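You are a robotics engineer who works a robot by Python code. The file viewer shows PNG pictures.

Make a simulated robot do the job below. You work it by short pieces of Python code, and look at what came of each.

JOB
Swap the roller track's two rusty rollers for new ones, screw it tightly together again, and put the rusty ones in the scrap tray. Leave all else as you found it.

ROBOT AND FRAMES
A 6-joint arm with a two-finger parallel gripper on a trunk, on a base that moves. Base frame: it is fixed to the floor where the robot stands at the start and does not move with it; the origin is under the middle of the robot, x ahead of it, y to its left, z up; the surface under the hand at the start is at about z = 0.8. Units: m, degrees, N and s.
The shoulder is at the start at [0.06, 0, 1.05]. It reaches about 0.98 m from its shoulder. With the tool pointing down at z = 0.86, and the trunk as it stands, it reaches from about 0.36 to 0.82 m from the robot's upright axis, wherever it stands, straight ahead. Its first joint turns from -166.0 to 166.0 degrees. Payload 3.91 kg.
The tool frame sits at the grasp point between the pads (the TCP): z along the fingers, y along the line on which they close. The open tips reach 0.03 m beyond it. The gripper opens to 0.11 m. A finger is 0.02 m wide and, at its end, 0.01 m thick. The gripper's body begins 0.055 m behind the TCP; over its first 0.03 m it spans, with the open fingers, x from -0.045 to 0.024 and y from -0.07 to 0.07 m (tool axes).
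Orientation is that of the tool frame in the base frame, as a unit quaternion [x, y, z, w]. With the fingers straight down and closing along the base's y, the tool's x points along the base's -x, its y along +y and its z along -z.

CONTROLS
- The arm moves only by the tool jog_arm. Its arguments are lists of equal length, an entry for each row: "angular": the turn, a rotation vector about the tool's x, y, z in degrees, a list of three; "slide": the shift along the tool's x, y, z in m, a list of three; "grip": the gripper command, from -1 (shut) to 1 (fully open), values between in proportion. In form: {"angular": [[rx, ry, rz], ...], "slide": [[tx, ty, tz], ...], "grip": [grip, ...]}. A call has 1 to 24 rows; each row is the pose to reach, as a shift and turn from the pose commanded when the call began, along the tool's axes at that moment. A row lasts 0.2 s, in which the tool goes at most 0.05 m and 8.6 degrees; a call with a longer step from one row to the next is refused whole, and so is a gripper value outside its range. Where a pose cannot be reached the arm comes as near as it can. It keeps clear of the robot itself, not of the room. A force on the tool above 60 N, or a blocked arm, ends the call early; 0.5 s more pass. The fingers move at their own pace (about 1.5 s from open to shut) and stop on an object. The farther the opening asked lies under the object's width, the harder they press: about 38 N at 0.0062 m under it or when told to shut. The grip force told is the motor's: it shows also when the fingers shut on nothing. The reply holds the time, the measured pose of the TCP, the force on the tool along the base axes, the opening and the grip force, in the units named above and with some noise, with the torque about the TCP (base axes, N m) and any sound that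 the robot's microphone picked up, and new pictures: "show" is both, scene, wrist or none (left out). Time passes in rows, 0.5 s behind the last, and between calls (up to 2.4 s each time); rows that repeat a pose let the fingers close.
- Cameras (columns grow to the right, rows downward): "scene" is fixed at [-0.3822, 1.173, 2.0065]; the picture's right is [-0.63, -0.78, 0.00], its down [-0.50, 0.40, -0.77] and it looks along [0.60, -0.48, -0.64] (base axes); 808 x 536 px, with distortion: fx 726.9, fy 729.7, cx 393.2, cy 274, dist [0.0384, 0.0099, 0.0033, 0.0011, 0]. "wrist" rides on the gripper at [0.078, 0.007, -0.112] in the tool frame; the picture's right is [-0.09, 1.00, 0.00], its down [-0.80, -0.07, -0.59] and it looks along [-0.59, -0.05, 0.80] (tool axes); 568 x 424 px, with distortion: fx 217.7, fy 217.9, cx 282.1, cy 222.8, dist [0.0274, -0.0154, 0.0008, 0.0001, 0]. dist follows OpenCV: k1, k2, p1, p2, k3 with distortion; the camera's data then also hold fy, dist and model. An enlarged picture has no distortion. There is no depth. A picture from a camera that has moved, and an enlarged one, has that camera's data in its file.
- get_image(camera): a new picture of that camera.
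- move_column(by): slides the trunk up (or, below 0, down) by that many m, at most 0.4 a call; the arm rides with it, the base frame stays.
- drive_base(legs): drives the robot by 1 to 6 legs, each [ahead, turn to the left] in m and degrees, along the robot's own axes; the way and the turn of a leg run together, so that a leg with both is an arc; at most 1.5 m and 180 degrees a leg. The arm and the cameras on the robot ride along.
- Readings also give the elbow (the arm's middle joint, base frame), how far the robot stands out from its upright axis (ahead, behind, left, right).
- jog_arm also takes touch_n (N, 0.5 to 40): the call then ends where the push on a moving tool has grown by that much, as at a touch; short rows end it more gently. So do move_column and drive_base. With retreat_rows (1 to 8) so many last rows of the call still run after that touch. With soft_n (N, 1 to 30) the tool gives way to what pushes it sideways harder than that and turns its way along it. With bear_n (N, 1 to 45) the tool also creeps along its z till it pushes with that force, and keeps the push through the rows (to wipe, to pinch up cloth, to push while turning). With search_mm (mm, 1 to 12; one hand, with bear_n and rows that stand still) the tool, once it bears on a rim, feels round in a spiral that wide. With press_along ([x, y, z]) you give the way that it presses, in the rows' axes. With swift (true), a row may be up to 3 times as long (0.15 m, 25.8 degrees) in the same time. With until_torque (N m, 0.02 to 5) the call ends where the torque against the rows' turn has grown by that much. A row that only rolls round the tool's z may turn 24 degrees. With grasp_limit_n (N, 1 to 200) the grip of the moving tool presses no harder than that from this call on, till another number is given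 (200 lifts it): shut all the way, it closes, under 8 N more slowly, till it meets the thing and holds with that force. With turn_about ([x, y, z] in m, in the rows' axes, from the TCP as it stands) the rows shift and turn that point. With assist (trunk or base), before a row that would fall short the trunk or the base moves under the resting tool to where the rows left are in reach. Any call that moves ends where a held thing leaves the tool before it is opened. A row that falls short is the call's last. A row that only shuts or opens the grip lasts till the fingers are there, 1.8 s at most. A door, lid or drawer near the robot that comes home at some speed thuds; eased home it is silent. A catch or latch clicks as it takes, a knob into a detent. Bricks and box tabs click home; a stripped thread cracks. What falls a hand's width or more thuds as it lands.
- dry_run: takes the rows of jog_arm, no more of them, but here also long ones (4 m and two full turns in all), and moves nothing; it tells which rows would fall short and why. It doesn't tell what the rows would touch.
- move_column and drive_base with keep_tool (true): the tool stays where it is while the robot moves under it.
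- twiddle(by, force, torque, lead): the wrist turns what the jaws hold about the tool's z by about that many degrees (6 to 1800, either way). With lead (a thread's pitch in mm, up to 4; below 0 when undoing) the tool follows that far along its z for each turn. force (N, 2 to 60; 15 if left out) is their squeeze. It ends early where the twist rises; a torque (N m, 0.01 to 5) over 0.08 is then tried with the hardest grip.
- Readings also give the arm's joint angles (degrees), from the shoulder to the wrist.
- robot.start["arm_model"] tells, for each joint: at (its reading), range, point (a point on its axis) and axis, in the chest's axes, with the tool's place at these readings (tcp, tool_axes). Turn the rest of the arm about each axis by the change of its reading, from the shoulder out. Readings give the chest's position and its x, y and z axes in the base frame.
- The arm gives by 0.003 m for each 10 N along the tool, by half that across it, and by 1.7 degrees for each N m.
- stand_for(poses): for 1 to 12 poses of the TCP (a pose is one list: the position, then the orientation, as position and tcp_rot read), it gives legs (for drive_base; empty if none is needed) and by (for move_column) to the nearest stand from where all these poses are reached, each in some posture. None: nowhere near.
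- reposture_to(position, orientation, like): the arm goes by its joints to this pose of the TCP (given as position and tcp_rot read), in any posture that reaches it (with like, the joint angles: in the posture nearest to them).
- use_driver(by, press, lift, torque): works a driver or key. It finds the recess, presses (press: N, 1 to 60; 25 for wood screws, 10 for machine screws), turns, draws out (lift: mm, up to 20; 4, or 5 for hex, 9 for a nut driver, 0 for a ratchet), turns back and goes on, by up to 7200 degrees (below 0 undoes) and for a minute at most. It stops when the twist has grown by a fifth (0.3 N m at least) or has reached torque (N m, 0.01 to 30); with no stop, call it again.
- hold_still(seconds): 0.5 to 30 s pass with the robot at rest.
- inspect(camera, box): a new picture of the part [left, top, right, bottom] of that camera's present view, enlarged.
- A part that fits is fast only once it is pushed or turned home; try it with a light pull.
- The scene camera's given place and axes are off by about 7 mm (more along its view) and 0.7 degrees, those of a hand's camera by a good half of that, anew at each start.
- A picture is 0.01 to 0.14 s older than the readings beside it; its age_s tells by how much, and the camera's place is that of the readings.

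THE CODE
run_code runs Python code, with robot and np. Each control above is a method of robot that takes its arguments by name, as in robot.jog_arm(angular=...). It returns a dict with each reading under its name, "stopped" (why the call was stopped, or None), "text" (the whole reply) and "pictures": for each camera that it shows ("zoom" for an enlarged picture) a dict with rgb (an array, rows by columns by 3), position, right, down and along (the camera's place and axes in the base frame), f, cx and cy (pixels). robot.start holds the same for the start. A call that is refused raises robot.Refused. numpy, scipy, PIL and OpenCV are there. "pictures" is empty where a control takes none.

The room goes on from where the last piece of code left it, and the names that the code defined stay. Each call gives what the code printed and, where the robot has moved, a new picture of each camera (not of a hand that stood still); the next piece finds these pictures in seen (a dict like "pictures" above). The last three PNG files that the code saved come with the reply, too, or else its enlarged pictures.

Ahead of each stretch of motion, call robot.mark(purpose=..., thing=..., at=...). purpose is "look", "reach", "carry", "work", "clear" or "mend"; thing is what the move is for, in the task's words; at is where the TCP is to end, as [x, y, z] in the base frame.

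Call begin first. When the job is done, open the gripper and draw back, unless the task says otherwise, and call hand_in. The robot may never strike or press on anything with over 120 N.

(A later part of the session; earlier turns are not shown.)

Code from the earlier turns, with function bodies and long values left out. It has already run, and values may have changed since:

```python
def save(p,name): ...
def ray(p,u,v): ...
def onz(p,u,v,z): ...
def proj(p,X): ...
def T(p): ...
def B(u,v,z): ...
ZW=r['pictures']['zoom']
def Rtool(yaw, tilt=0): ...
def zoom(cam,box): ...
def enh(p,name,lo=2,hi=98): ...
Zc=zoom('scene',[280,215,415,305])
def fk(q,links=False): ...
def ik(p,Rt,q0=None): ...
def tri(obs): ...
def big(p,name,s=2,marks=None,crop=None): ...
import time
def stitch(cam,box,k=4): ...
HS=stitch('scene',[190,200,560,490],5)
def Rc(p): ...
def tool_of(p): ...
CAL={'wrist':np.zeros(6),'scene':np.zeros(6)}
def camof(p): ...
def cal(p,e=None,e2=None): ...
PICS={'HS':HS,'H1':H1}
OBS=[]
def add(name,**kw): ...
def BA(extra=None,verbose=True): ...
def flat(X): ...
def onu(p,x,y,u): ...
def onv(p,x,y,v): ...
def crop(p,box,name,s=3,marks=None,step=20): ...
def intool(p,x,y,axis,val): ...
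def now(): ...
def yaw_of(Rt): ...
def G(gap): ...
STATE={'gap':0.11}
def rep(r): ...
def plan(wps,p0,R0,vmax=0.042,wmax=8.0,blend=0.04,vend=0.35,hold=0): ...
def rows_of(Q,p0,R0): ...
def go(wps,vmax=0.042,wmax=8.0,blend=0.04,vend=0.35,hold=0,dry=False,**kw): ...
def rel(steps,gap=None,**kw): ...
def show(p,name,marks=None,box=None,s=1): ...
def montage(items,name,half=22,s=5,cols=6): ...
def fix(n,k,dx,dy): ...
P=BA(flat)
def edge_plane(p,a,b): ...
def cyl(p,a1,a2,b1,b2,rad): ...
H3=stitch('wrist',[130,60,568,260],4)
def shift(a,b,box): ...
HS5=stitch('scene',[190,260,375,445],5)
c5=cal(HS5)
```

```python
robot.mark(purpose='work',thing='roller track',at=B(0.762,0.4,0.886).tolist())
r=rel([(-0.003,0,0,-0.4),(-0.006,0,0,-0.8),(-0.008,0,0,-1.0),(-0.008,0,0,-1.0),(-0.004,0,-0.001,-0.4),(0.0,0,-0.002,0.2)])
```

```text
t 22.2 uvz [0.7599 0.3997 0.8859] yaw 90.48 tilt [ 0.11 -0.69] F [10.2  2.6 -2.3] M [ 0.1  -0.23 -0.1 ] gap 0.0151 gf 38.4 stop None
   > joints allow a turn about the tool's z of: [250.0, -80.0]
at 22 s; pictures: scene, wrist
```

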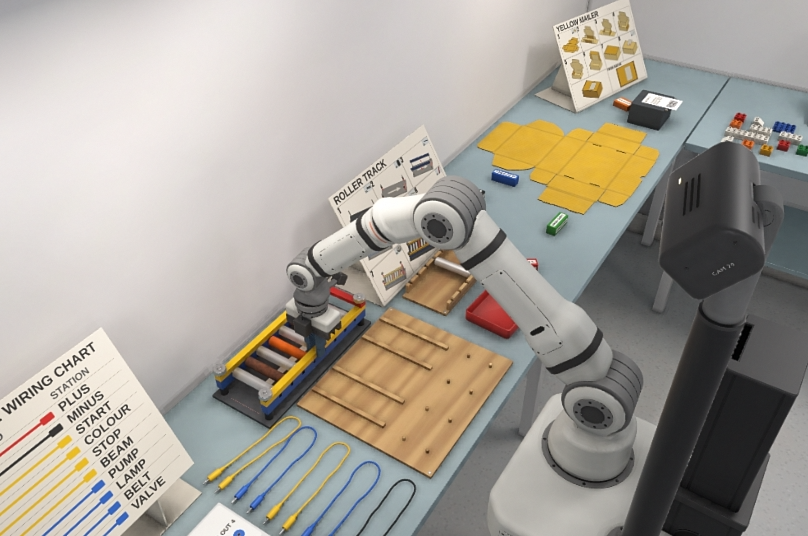

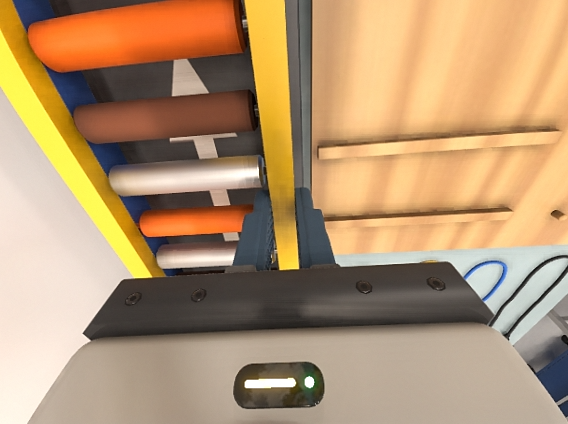

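```python
def go(wps,vmax=0.042,wmax=8.0,blend=0.04,vend=0.35,hold=0,dry=False,pre=None,post=None,ref=None,**kw):
    p0,R0=now() if ref is None else ref
    g_old=STATE['gap']
    if pre is not None: STATE['gap']=pre
    Q=plan(wps,p0,R0,vmax,wmax,blend,vend,hold); rows=rows_of(Q,p0,R0)
    if pre is not None:
        rows['angular'].insert(0,[0,0,0]); rows['slide'].insert(0,[0,0,0]); rows['grip'].insert(0,G(pre))
    if post is not None:
        rows['angular'].append(rows['angular'][-1]); rows['slide'].append(rows['slide'][-1]); rows['grip'].append(G(post))
    if dry or len(rows['grip'])>24:
        STATE['gap']=g_old; print(len(rows['grip']),'rows'); print(Q); assert dry
        print(robot.dry_run(**rows)['text']); return
    r=robot.jog_arm(**rows,**kw); STATE['gap']=Q[-1][4] if post is None else post
    return rep(r)
robot.mark(purpose='reach',thing='thumb nut',at=B(0.758,0.566,0.935).tolist())
r=go([(0.760,0.40,0.94,90,0.04),(0.758,0.566,0.94,0,0.042)],pre=0.034,blend=0.03)
H4=stitch('wrist',[100,20,520,275],4); PICS['H4']=H4
show(cal(H4),'z1.png',[P[k] for k in P if k[0] in 'bp'])
```

```text
t 27.1 uvz [0.7542 0.5657 0.9408] yaw 0.20 tilt [-0.14  0.45] F [ 0.3 -0.2  0. ] M [0.03 0.   0.02] gap 0.0417 gf 0.1 stop None
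   > joints allow a turn about the tool's z of: [150.0, -190.0]
at 27 s; pictures: scene, wrist, z1.png
```

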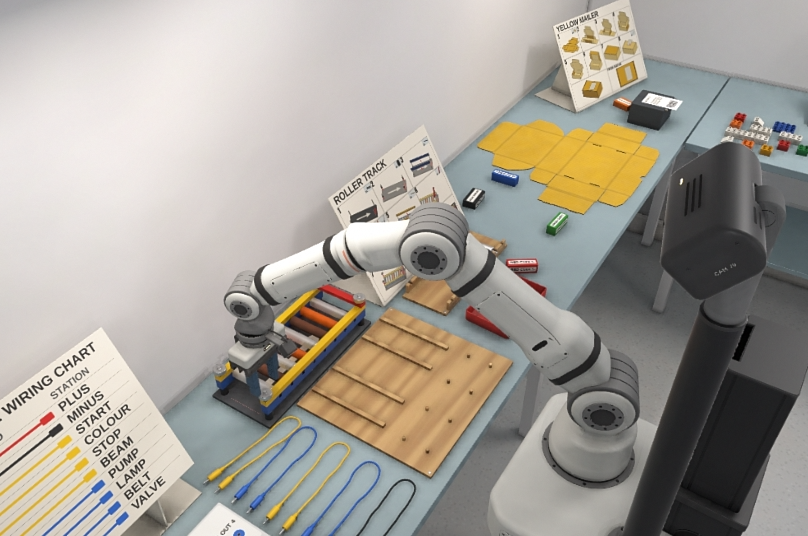

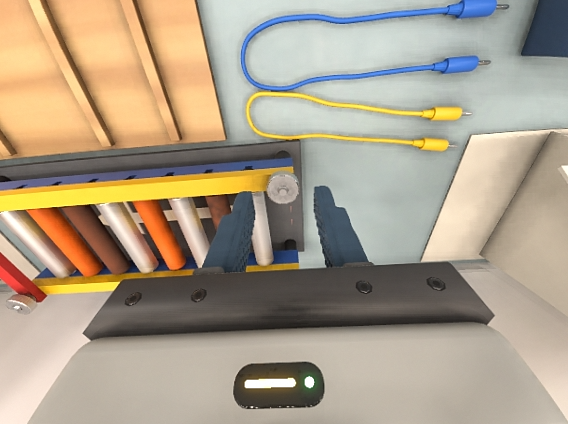

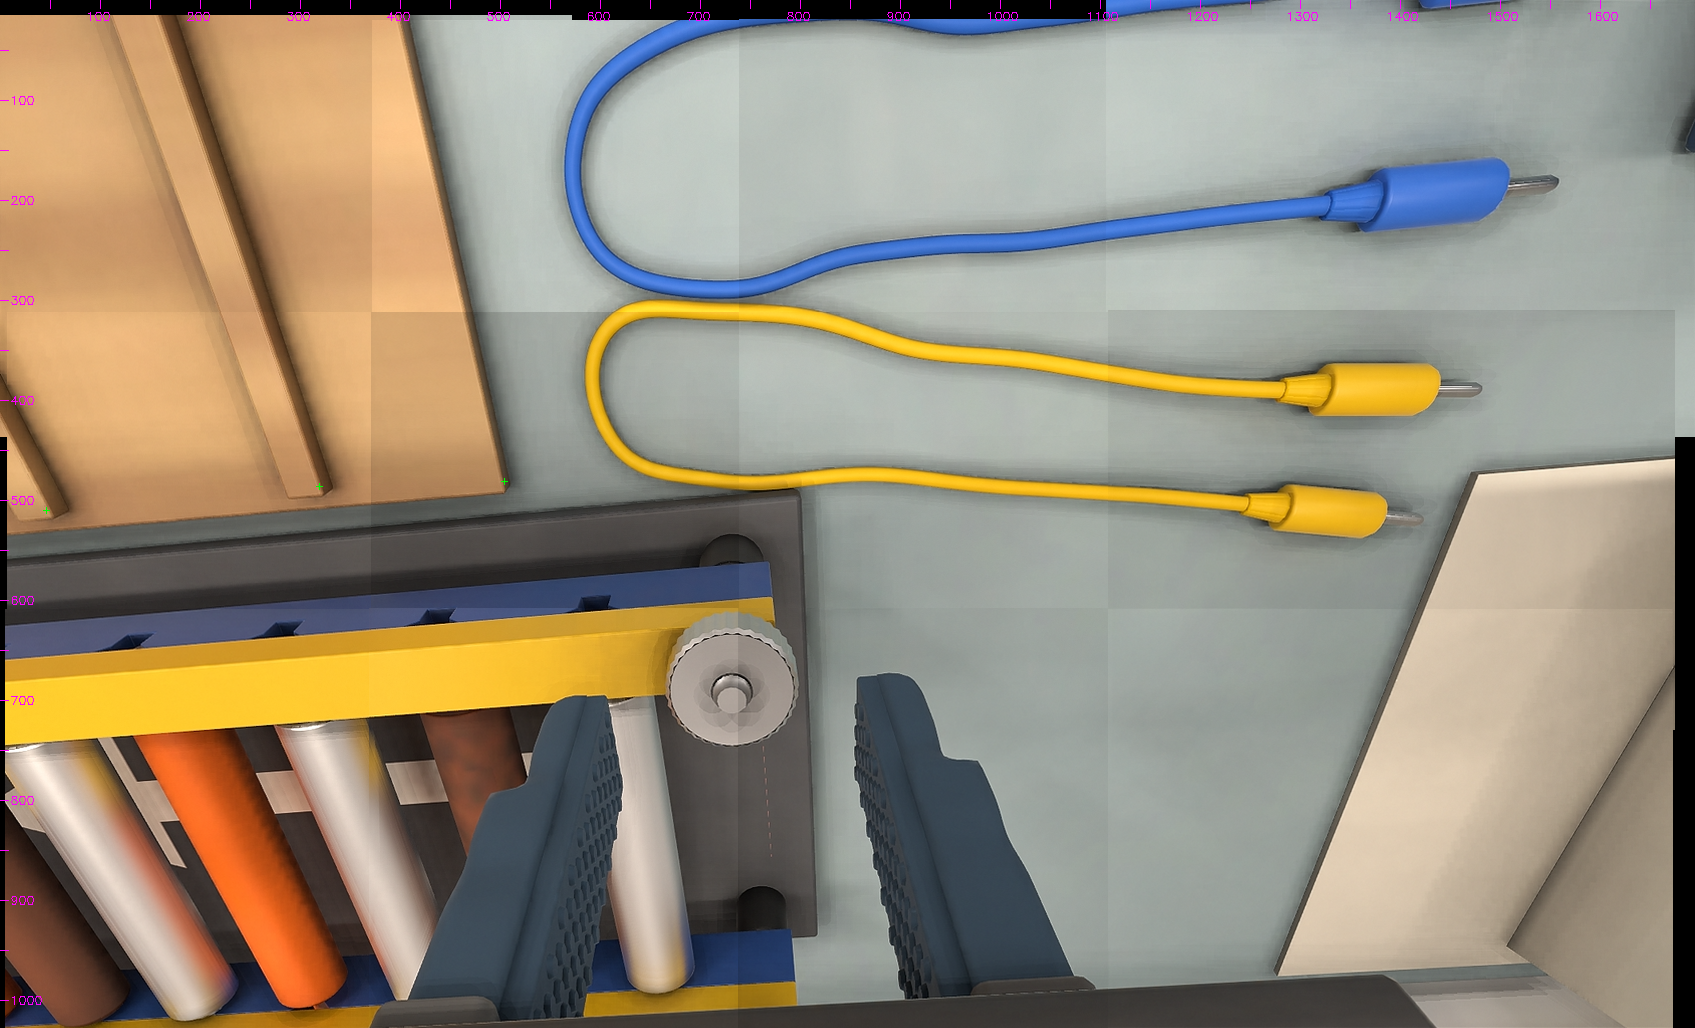

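```python
HS6=stitch('scene',[190,260,375,445],5); PICS['HS6']=HS6
H4b=stitch('wrist',[0,130,140,330],4); PICS['H4b']=H4b
show(cal(H3),'z1.png',[P[k] for k in P if k[0] in 'bp'])
show(cal(HS6),'z2.png'); show(cal(H4b),'z3.png')
```

```text
at 27 s; pictures: z1.png, z2.png, z3.png
```

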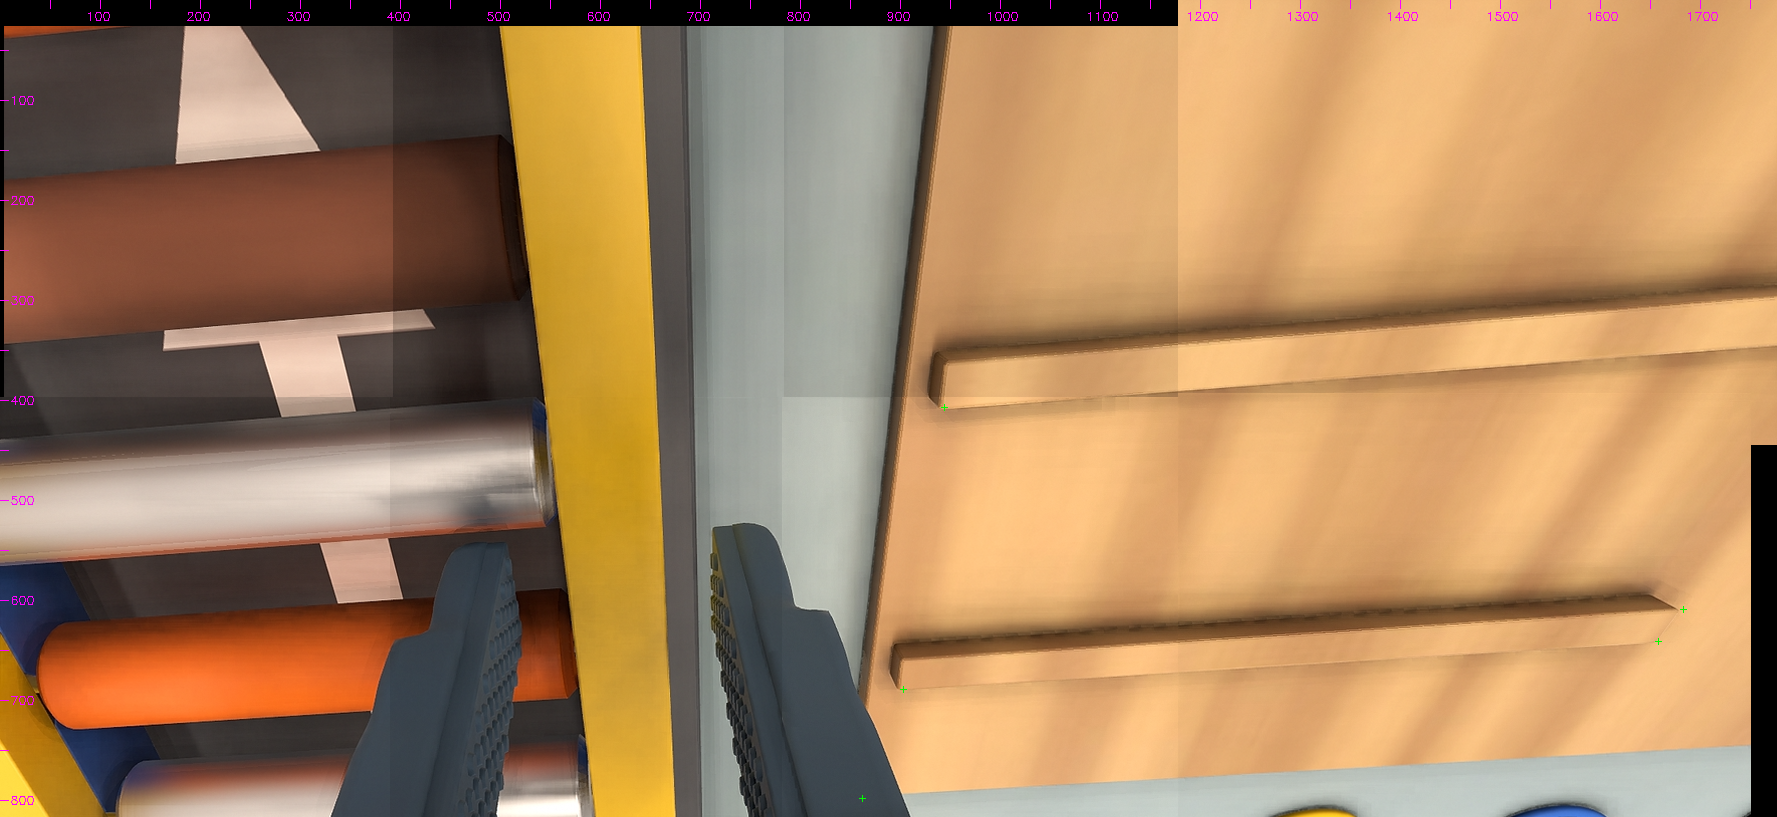

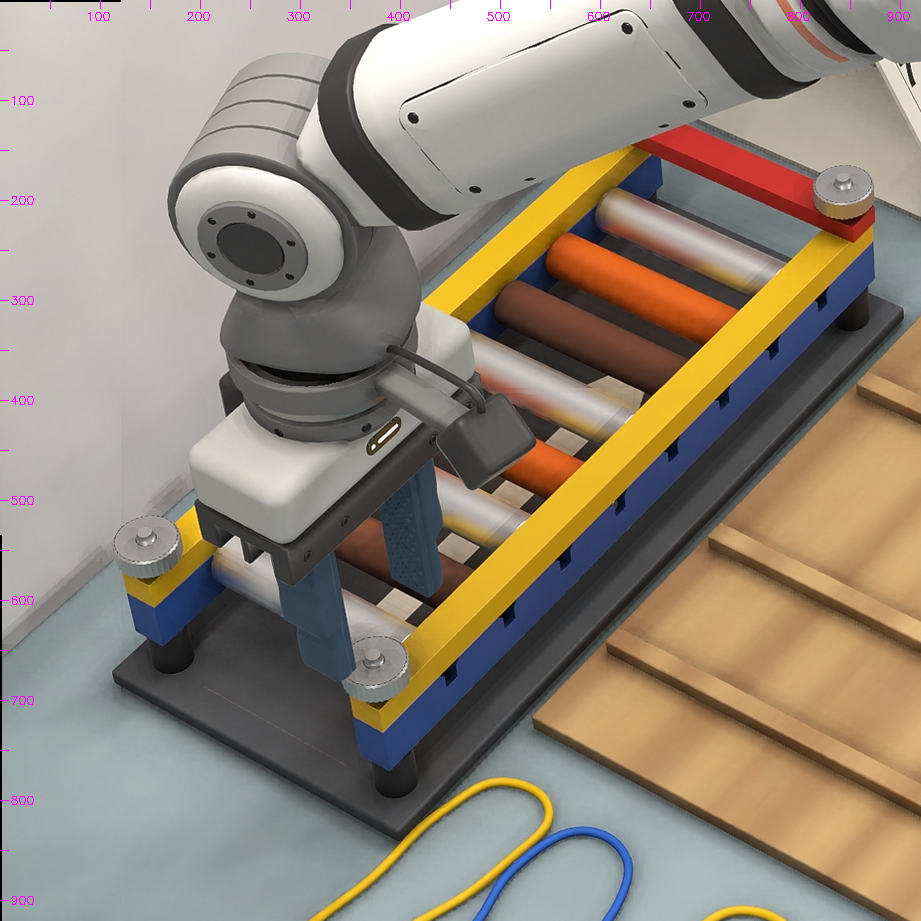

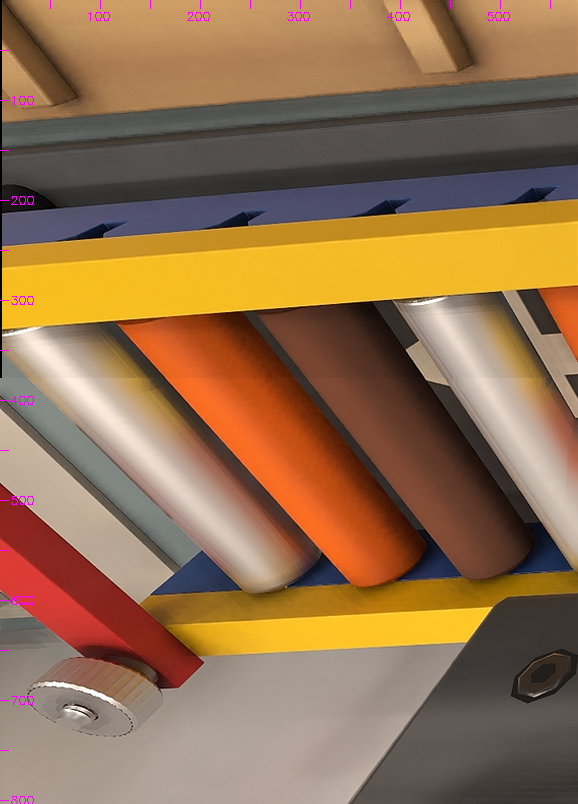

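```python
n0=len(OBS)
add('b3fl',H3=(944,408),H4=(50,517)); add('b4fl',H3=(903,688),H4=(322,494)); add('b4l',H3=(1655,642)); add('b4r',H3=(1678,609))
add('bcl',H4=(505,491)); add('sB2',H4=(731,700),HS6=(373,655)); add('rnl2',H4=(769,562),HS6=(390,770)); add('fil',H4=(791,929),HS6=(162,647))
add('b2fl',H4b=(52,104),HS=(858,682),H1=(1278,923)); add('ar1',H2=(558,600),H3=(163,350)); add('ar2',H2=(778,580),H3=(434,327),HS=(582,658))
add('b1fl',H1=(1113,934),HS=(946,592))
montage([(n+' '+k,PICS[k],uv) for n,k,uv in OBS[n0:]],'z1.png',half=16,s=5,cols=8)
```

```text
at 27 s; pictures: z1.png
```

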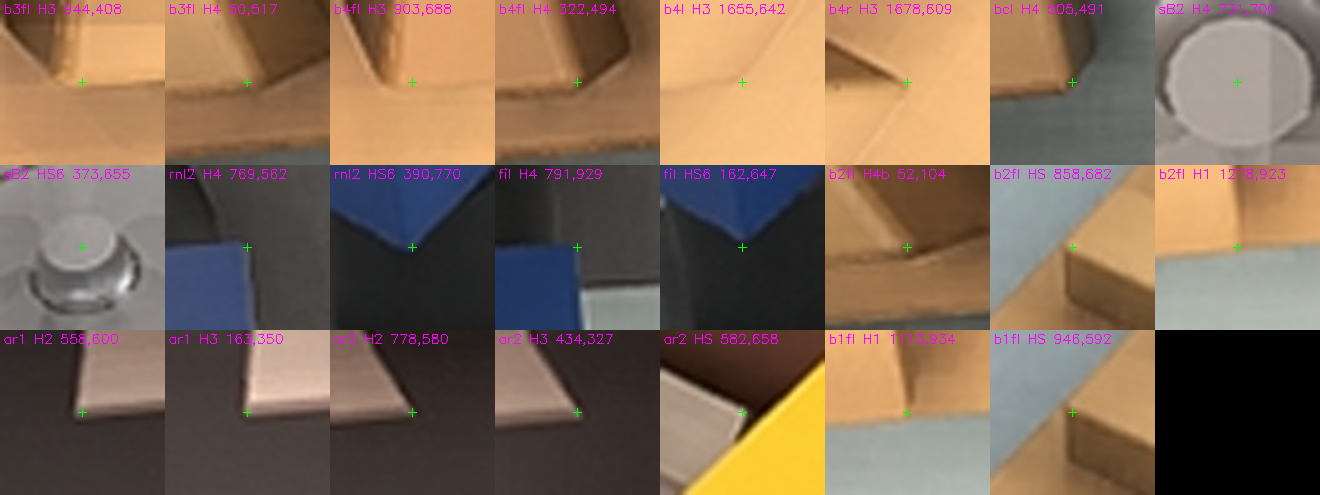

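```python
fix('b3fl','H3',-3,.5);fix('b4fl','H3',-3,1);fix('b3fl','H4',0,1);fix('b4fl','H4',0,1);fix('bcl','H4',-1,1.5);fix('sB2','H4',.3,0);fix('sB2','HS6',-.6,-1.2);fix('rnl2','H4',-.7,-.5);fix('rnl2','HS6',-.8,.7)
fix('fil','HS6',0,-2.2);fix('b2fl','H4b',0,1.5);fix('b2fl','HS',-1,0);fix('ar1','H2',-1,1.3);fix('ar1','H3',-.3,.7);fix('ar2','H2',0,1);fix('ar2','H3',.6,.8);fix('b1fl','HS',-.8,.5);fix('b1fl','H1',.5,0)
def flat(X): 
    return np.r_[[(X['p%d'%i][2]-X['p1'][2])/0.0003 for i in (2,3,4)],[(X[n][2]-X['b1l'][2])/0.0003 for n in ('b2l','b3l','b4l','b3r','b4r','b1fl','b2fl','b3fl','b4fl')],(X['bs1'][2]-X['rs1'][2])/0.001,[(X[n][2]-X['rnr'][2])/0.0003 for n in ('rnl','rnl2','fil')],(X['bcl'][2]-X['bs1'][2]+0.001)/0.001,(X['sB'][2]-X['sB2'][2])/0.0003,(X['ar1'][2]-X['ar2'][2])/0.0003]
P=BA(flat)
```

```text
wrist [-2.1405 -1.564   3.1538] [ 0.8506  0.2743 -0.1555] sd [0.3109 1.7806 2.3952] [0.1352 0.0696 0.068 ]
scene [-5.485  -3.4649  5.1234] [ 0.02   -0.4023 -0.0499]
finger [0.0267 0.0094] [0.003  0.0002]
big res [('ar1', 'H2', [10.0, -2.9]), ('ar1', 'H3', [-2.4, 2.0]), ('ar2', 'H2', [3.3, -3.8]), ('ar2', 'HS', [-4.1, 0.9]), ('H1', (1547, 805), [-2.3, 0.1]), ('H1', (1532, 896), [-1.7, 2.7])]
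ar1 [0.8708 0.3576 0.8482] [0.0007 0.0005 0.0032]
ar2 [0.8253 0.3572 0.8483] [0.0004 0.0004 0.0032]
b1fl [0.7293 0.2017 0.8167] [0.0008 0.0006 0.003 ]
b1l [0.5457 0.2009 0.8168] [0.0006 0.0005 0.003 ]
b2fl [0.7301 0.2743 0.8166] [0.0006 0.0005 0.003 ]
b2l [0.5458 0.2733 0.8168] [0.0005 0.0005 0.003 ]
b3fl [0.7297 0.388  0.8169] [0.0003 0.0003 0.003 ]
b3l [0.5452 0.3872 0.8172] [0.0005 0.0004 0.003 ]
b3r [0.5451 0.3782 0.8169] [0.0005 0.0004 0.003 ]
b4fl [0.7296 0.461  0.8168] [0.0003 0.0003 0.003 ]
b4l [0.5454 0.4607 0.8168] [0.0005 0.0004 0.003 ]
b4r [0.545  0.4516 0.8166] [0.0005 0.0004 0.003 ]
bcl [0.7346 0.5061 0.8084] [0.0004 0.0003 0.0031]
bs1 [0.7289 0.1533 0.8094] [0.001  0.0007 0.0032]
fil [0.8755 0.5761 0.8329] [0.0008 0.0005 0.0031]
p1 [0.496  0.1906 0.8189] [0.0006 0.0006 0.003 ]
p2 [0.4956 0.2806 0.8189] [0.0005 0.0005 0.003 ]
p3 [0.4948 0.3708 0.8189] [0.0005 0.0005 0.003 ]
p4 [0.4946 0.461  0.8188] [0.0005 0.0005 0.003 ]
rnl [0.7893 0.5746 0.8331] [0.0006 0.0006 0.0031]
rnl2 [0.7507 0.575  0.8329] [0.0005 0.0004 0.0031]
rnr [0.7905 0.2246 0.8329] [0.0009 0.0006 0.0031]
rs1 [0.6153 0.0891 0.8098] [0.001  0.0009 0.0033]
sB [0.798  0.5645 0.8891] [0.0006 0.0006 0.0031]
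sB2 [0.7598 0.5648 0.8891] [0.0005 0.0003 0.0031]
at 27 s; pictures: none, as the robot has not moved
```

```python
OBS=[o for o in OBS if not(o[0]=='ar2' and o[1]=='HS')]
P=BA(flat)
def circ(c,rad,z,n=24): return np.array([B(c[0]+rad*np.cos(a),c[1]+rad*np.sin(a),z) for a in np.linspace(0,2*np.pi,n,endpoint=False)])
c=T(P['sB2']); c4=cal(H4); c6=cal(HS6)
mk=np.vstack([circ(c,0.014,c[2]-0.0065),circ(c,0.014,c[2]-0.0175)])
crop(c4,[650,590,810,760],'z1.png',5,mk); crop(c6,[320,620,430,730],'z2.png',7,mk)
```

```text
wrist [-2.1918 -1.4257  3.0352] [ 0.8751  0.2896 -0.1626] sd [0.3138 1.7785 2.3959] [0.1319 0.0697 0.068 ]
scene [-6.0785 -1.7308  6.2075] [ 0.0796 -0.3745 -0.0057]
finger [0.0266 0.0094] [0.003  0.0002]
big res [('H1', (1547, 805), [-2.4, 0.2]), ('H1', (1532, 896), [-1.7, 2.7])]
ar1 [0.8906 0.367  0.8073] [0.0016 0.0015 0.0051]
ar2 [0.8331 0.3668 0.8073] [0.0005 0.0012 0.0051]
b1fl [0.7291 0.2018 0.8171] [0.0008 0.0006 0.003 ]
b1l [0.5457 0.2011 0.8171] [0.0006 0.0006 0.003 ]
b2fl [0.73   0.2744 0.8169] [0.0006 0.0005 0.003 ]
b2l [0.5457 0.2735 0.8171] [0.0005 0.0005 0.003 ]
b3fl [0.7297 0.3882 0.8173] [0.0003 0.0003 0.003 ]
b3l [0.5452 0.3874 0.8175] [0.0005 0.0004 0.003 ]
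b3r [0.545  0.3784 0.8172] [0.0005 0.0004 0.003 ]
b4fl [0.7295 0.4611 0.8172] [0.0003 0.0003 0.003 ]
b4l [0.5453 0.4609 0.8171] [0.0005 0.0004 0.003 ]
b4r [0.545  0.4518 0.8169] [0.0005 0.0004 0.003 ]
bcl [0.7344 0.5061 0.8089] [0.0004 0.0003 0.0031]
bs1 [0.7285 0.1536 0.81  ] [0.001  0.0007 0.0032]
fil [0.875  0.576  0.8335] [0.0008 0.0005 0.0031]
p1 [0.4959 0.1908 0.8192] [0.0006 0.0006 0.003 ]
p2 [0.4956 0.2808 0.8192] [0.0005 0.0005 0.003 ]
p3 [0.4948 0.371  0.8192] [0.0005 0.0005 0.003 ]
p4 [0.4945 0.4612 0.8191] [0.0005 0.0005 0.003 ]
rnl [0.7889 0.5745 0.8337] [0.0006 0.0006 0.0031]
rnl2 [0.7505 0.5749 0.8336] [0.0005 0.0004 0.0031]
rnr [0.79   0.2249 0.8336] [0.0009 0.0006 0.0031]
rs1 [0.6151 0.0896 0.8103] [0.001  0.0009 0.0033]
sB [0.7977 0.5644 0.8896] [0.0006 0.0005 0.0031]
sB2 [0.7596 0.5648 0.8896] [0.0005 0.0003 0.0031]
at 27 s; pictures: z1.png, z2.png
```

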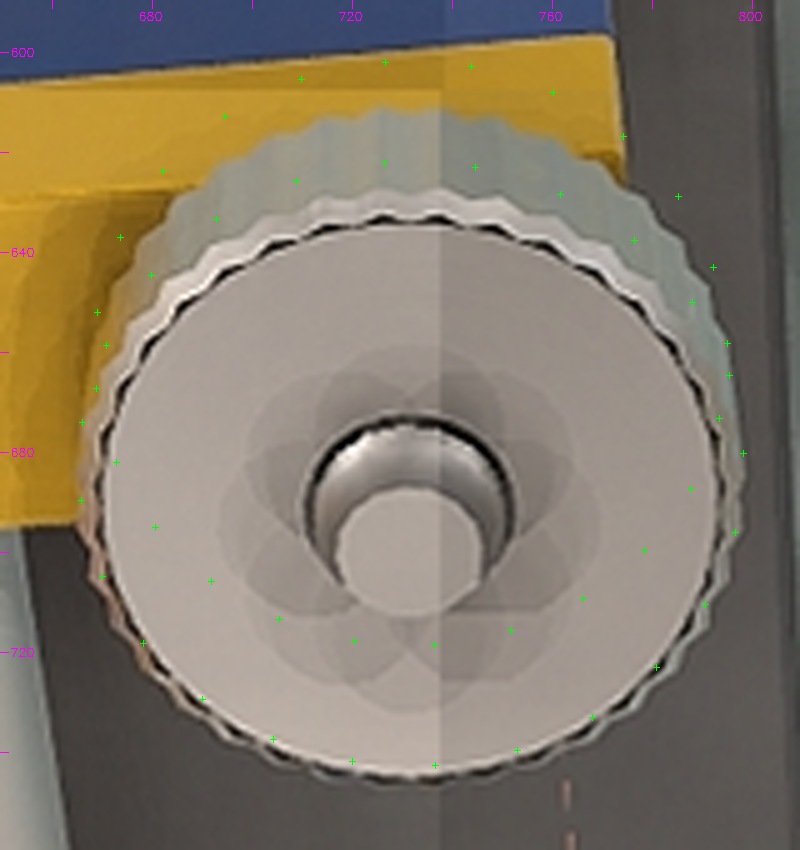

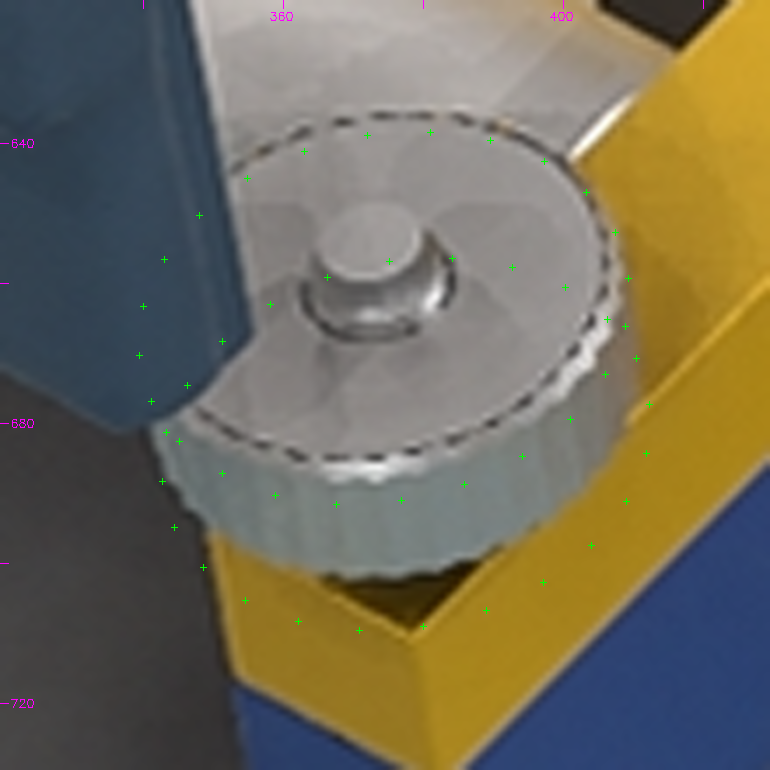

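```python
TIP=0.0266
for uv in [(378.9,710.7),(383,733),(353.7,717)]: print(T(onv(c6,*uv,0.5749)))
SB=T(P['sB2'])
robot.mark(purpose='reach',thing='thumb nut',at=B(SB[0],SB[1],0.8996).tolist())
r=go([(SB[0],SB[1],0.922,0,0.038),(SB[0],SB[1],0.8996,0,0.036)],vmax=0.012,blend=0.01)
N0=stitch('wrist',[235,150,335,240],6); show(cal(N0),'z1.png',circ(SB,0.014,SB[2]-0.004))
print(r['joint angles'])
```

```text
[0.7503 0.5749 0.8709]
[0.7502 0.5749 0.8572]
[0.7659 0.5749 0.8569]
t 28.4 uvz [0.7584 0.5652 0.9004] yaw 0.26 tilt [0.06 0.06] F [-0.7 -0.3 -0.5] M [-0.02 -0.02  0.  ] gap 0.0367 gf 0.1 stop None
   > joints allow a turn about the tool's z of: [150.0, -190.0]
[-20.5, 46.1, 0.0, 81.4, 0.0, 52.5, 20.3]
at 28 s; pictures: scene, wrist, z1.png
```

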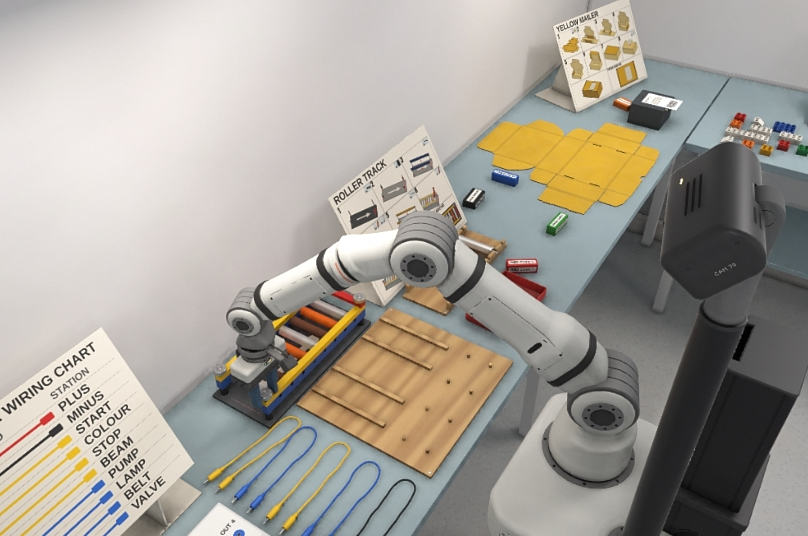

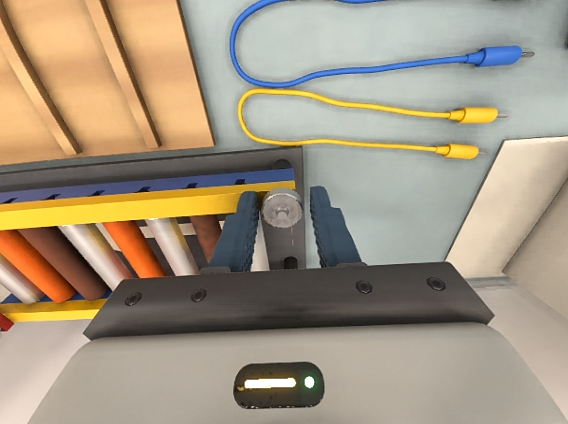

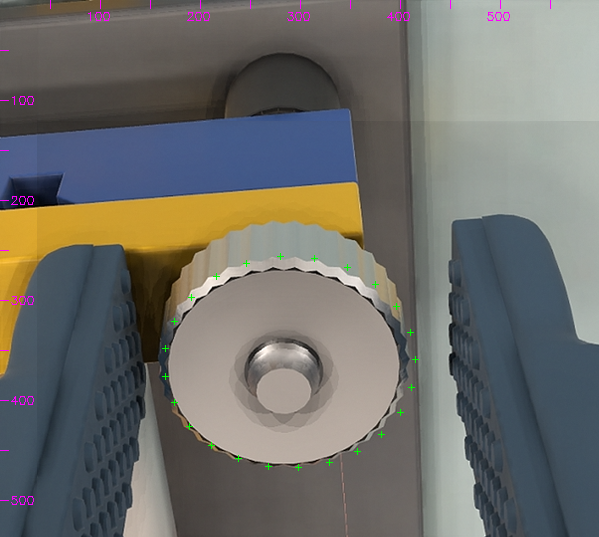

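```python
PICS['N0']=N0; add('sB2',N0=(284,390)); add('rnl2',N0=(350,109))
P=BA(flat,verbose=False); SB=T(P['sB2']); print(SB,CAL['wrist'][:3]*1e3,np.degrees(CAL['wrist'][3:]))
p0,R0=now(); print(T(p0))
SN0=zoom('scene',[235,360,305,420])
robot.mark(purpose='work',thing='thumb nut',at=B(SB[0],SB[1],0.901).tolist())
d=SB-T(p0)
r=rel([(d[0],d[1],0)],gap=0.0)
r=rep(robot.twiddle(by=-360,force=35,torque=1.5,lead=-1.25)); print(r['joint angles'])
N1=stitch('wrist',[235,150,335,240],6); show(cal(N1),'z1.png',circ(SB,0.014,SB[2]-0.004))
save(SN0,'z2.png'); save(zoom('scene',[235,360,305,420]),'z3.png')
```

```text
[0.7596 0.5645 0.8899] [-2.0852 -1.51    2.8926] [ 0.8337  0.2702 -0.1609]
[0.7584 0.5652 0.9004]
t 29.1 uvz [0.7593 0.5635 0.9011] yaw 0.25 tilt [-0.06  0.22] F [-2.2 -1.7  2.2] M [ 0.01  0.03 -0.01] gap 0.0268 gf 37.6 stop None
   > joints allow a turn about the tool's z of: [150.0, -190.0]
t 62.5 uvz [0.758  0.5646 0.9023] yaw 0.18 tilt [-0.42  0.37] F [ 0.4 -0.7  0.1] M [-0.01  0.   -0.03] gap 0.0419 gf 0.0 stop None
   > mean force: [-0.21, -0.22, 0.25]
   > fingers rolled: -360.0
   > strokes: 4
[-20.5, 46.1, 0.0, 81.1, -0.2, 53.2, 20.4]
at 63 s; pictures: scene, wrist, z1.png, z2.png, z3.png
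```

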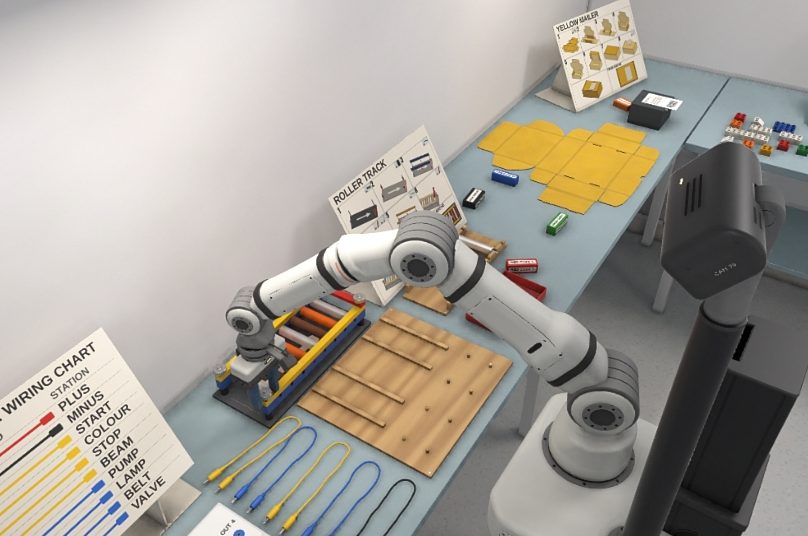

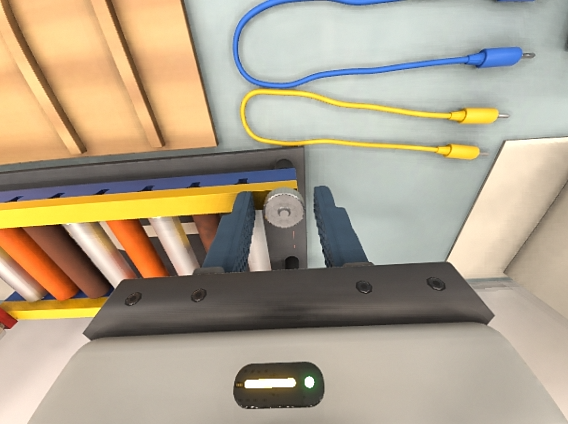

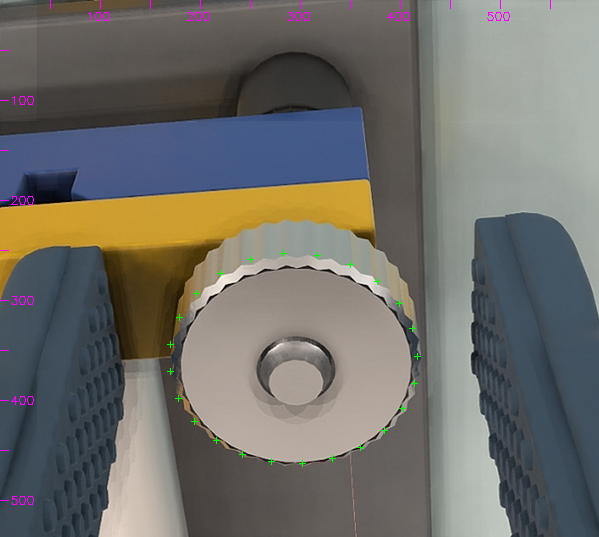

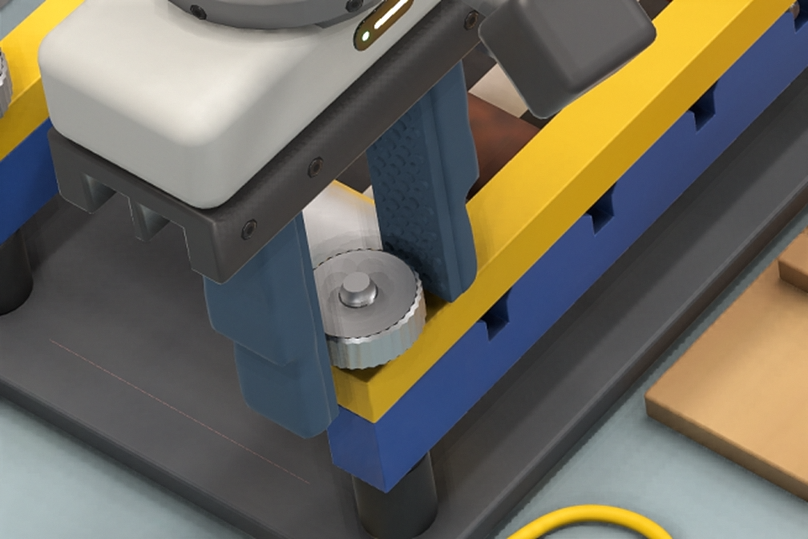

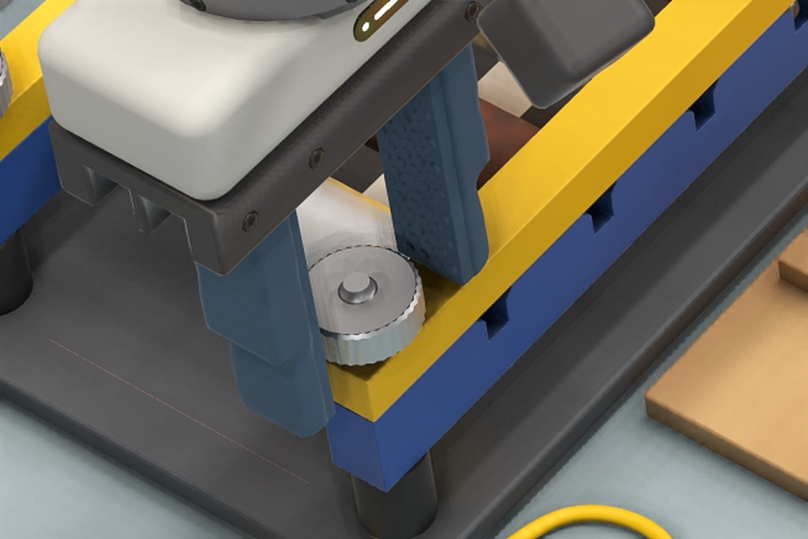

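```python
robot.mark(purpose='work',thing='thumb nut',at=B(SB[0],SB[1],0.909).tolist())
t0=time.time()
r=rep(robot.twiddle(by=-1800,force=20,lead=-1.25)); print(time.time()-t0)
N1=stitch('wrist',[235,150,335,240],6); show(cal(N1),'z1.png',circ(SB,0.014,SB[2]-0.004))
save(zoom('scene',[235,360,305,420]),'z3.png')
```

```text
t 135.9 uvz [0.7601 0.5656 0.9049] yaw -190.10 tilt [-0.25 -0.16] F [ 0.4 -0.7  0.8] M [-0.01  0.04  0.  ] gap 0.0421 gf 0.1 stop None
   > mean force: [0.1, -0.02, 0.0]
   > fingers rolled: -1070.0
   > strokes: 7
134.6044225692749
at 136 s; pictures: scene, wrist, z1.png, z3.png
```

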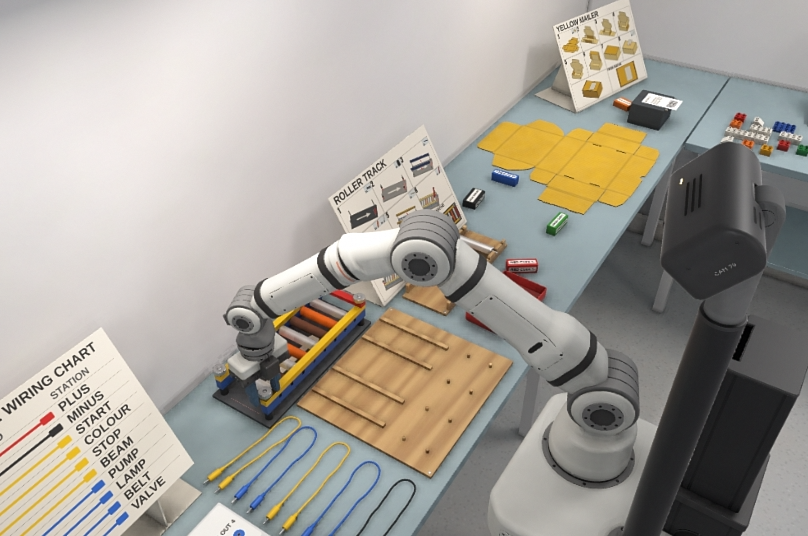

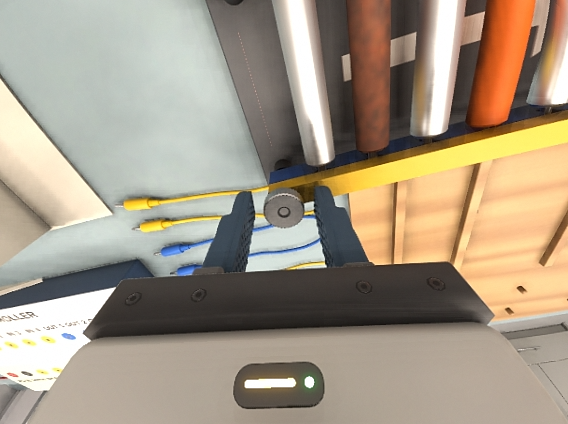

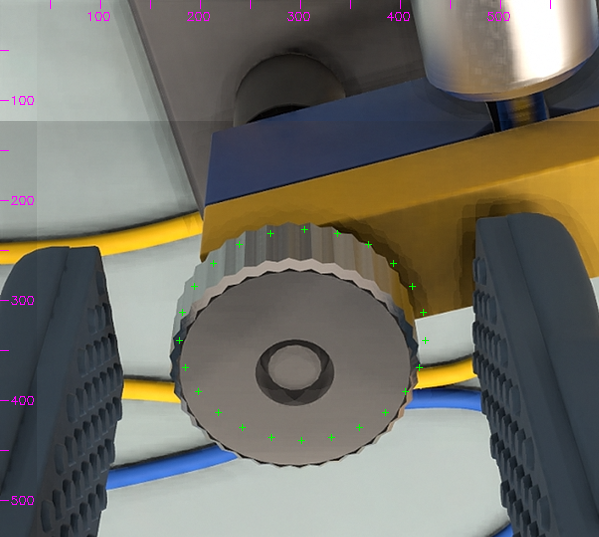

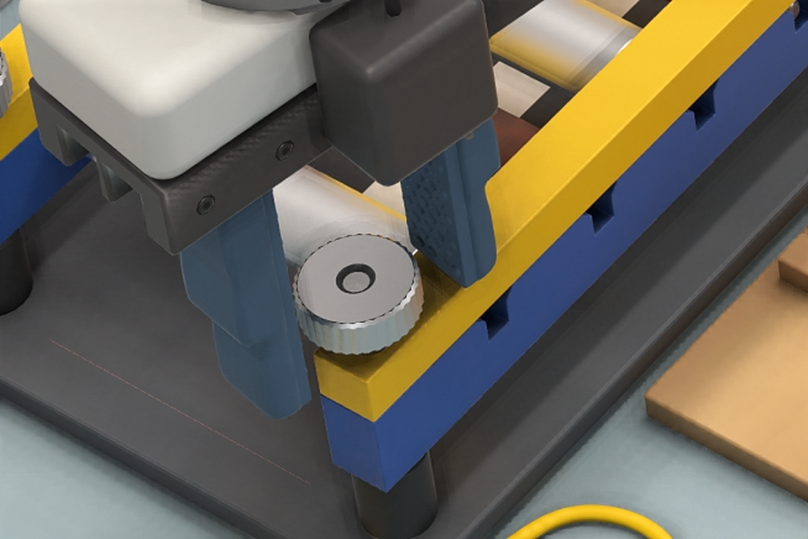

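```python
def yaw_of(Rt):
    y=np.degrees(np.arctan2(-Rt[1,0],-Rt[0,0]))-18
    return y+360 if y<-160 else y
PITCH=0.00125
def stroke(y_from,y_to,dz_back,dz_turn,dxy=(0,0),opn=0.037,holding=True,still=2,quiet=False,y_now=None,**kw):
    """open, roll back to y_from, shut, roll to y_to; ends holding. Shifts are from the commanded pose."""
    p0,R0=now(); y0=yaw_of(R0) if y_now is None else y_now
    ang=[];sl=[];gr=[]
    def row(y,d,g): ang.append([0,0,-float(y-y0)]); sl.append((R0.T@B(*d)).tolist()); gr.append(G(g))
    d1=np.array([dxy[0],dxy[1],dz_back])
    if holding: row(y0,(0,0,0),opn)
    n=int(np.ceil(abs(y_from-y0)/23.9))
    if abs(y_from-y0)>3:
        for s in np.linspace(0,1,n+1)[1:]: row(y0+(y_from-y0)*s,d1*s,opn)
    else: y_from=y0
    row(y_from,d1,0.020)
    n=int(np.ceil(abs(y_to-y_from)/23.9))
    for s in np.linspace(0,1,n+1)[1:]: row(y_from+(y_to-y_from)*s,d1+np.array([0,0,dz_turn*s]),0.020)
    for i in range(still): row(y_to,d1+np.array([0,0,dz_turn]),0.020)
    r=robot.jog_arm(angular=ang,slide=sl,grip=gr,**kw); STATE['gap']=0.020
    return rep(r)
STATE['gap']=0.042
robot.mark(purpose='work',thing='thumb nut',at=B(SB[0],SB[1],0.915).tolist())
turned=1430
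try:
    r=stroke(-68,170,0.0008,PITCH*238/360+0.0015,dxy=(-0.0004,-0.0008),holding=False); turned+=238
except robot.Refused as e: print('refused',e)
```

```text
t 141.4 uvz [0.7581 0.5653 0.9089] yaw 170.05 tilt [ 0.01 -0.12] F [-2.6  1.  -0.3] M [0.05 0.05 0.04] gap 0.0268 gf 37.4 stop None
   > mean force: [-2.36, 1.25, -0.17]
   > joints allow a turn about the tool's z of: [320.0, -20.0]
at 141 s; pictures: scene, wrist
```

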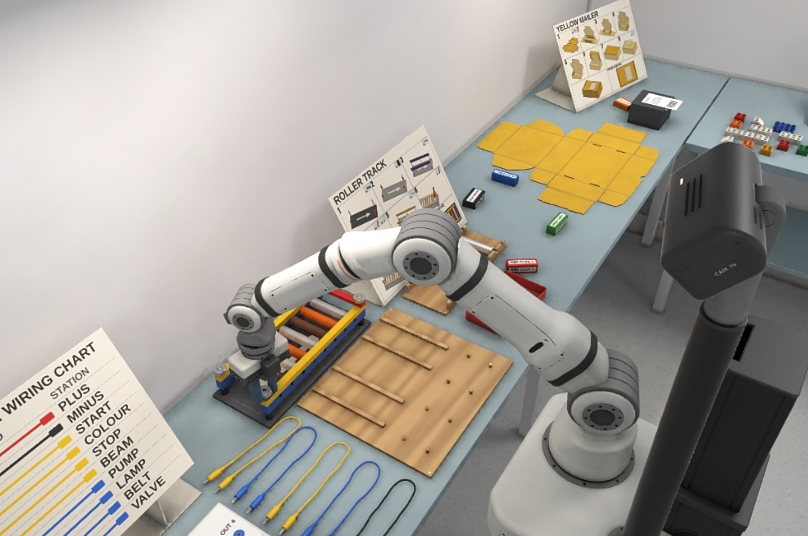

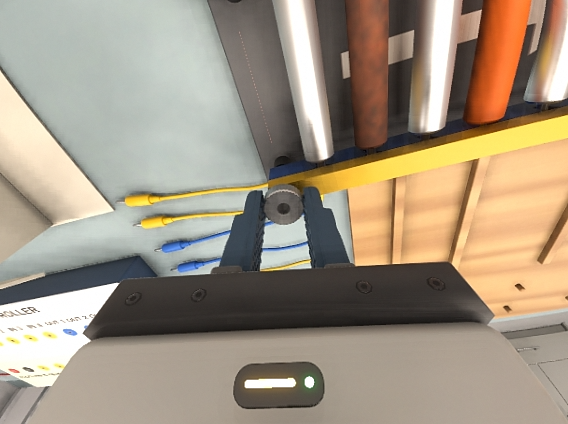

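```python
N2=stitch('wrist',[235,150,335,240],6); show(cal(N2),'z1.png',circ(SB,0.014,SB[2]-0.004))
zz=zoom('scene',[235,360,305,420]); 
big(cal(zz),'z2.png',1,np.vstack([circ(SB,0.0135,SB[2]+0.004,12)]))
```

```text
at 141 s; pictures: z1.png, z2.png
```

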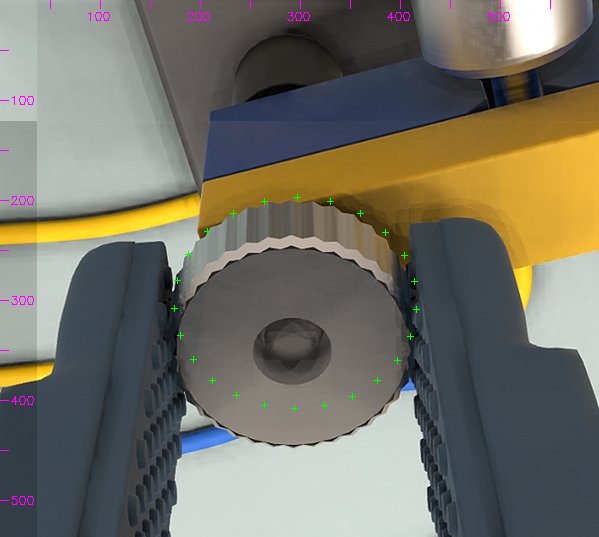

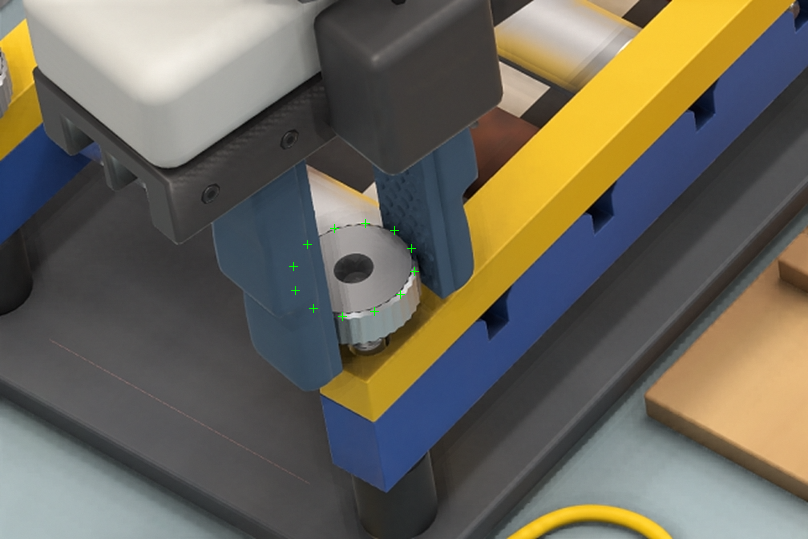

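```python
SLOT={'B':(0.525,0.415),'A':(0.515,0.326),'D':(0.56,0.326),'C':(0.605,0.326)}
robot.mark(purpose='carry',thing='thumb nut',at=B(*SLOT['B'],0.839).tolist())
r=rel([(0.0005,0,0.005),(0.0005,0,0.010),(0.0005,0,0.015)],touch_n=8)
if r['stopped'] is None:
    p=T(now()[0])
    try:
        r=go([(p[0],p[1],0.95,165,0.02),(*SLOT['B'],0.90,0,0.02),(*SLOT['B'],0.847,0,0.02)],wmax=18,blend=[0.025,0.04])
    except robot.Refused as e: print(e)
```

```text
t 142.6 uvz [0.7604 0.5622 0.9238] yaw 169.92 tilt [-0.42 -0.29] F [-0.6 -0.5 -1.7] M [-0.01 -0.04  0.02] gap 0.0268 gf 37.2 stop None
   > joints allow a turn about the tool's z of: [320.0, -20.0]
row 2 steps farther than a row can; nothing moved
at 143 s; pictures: scene, wrist
```

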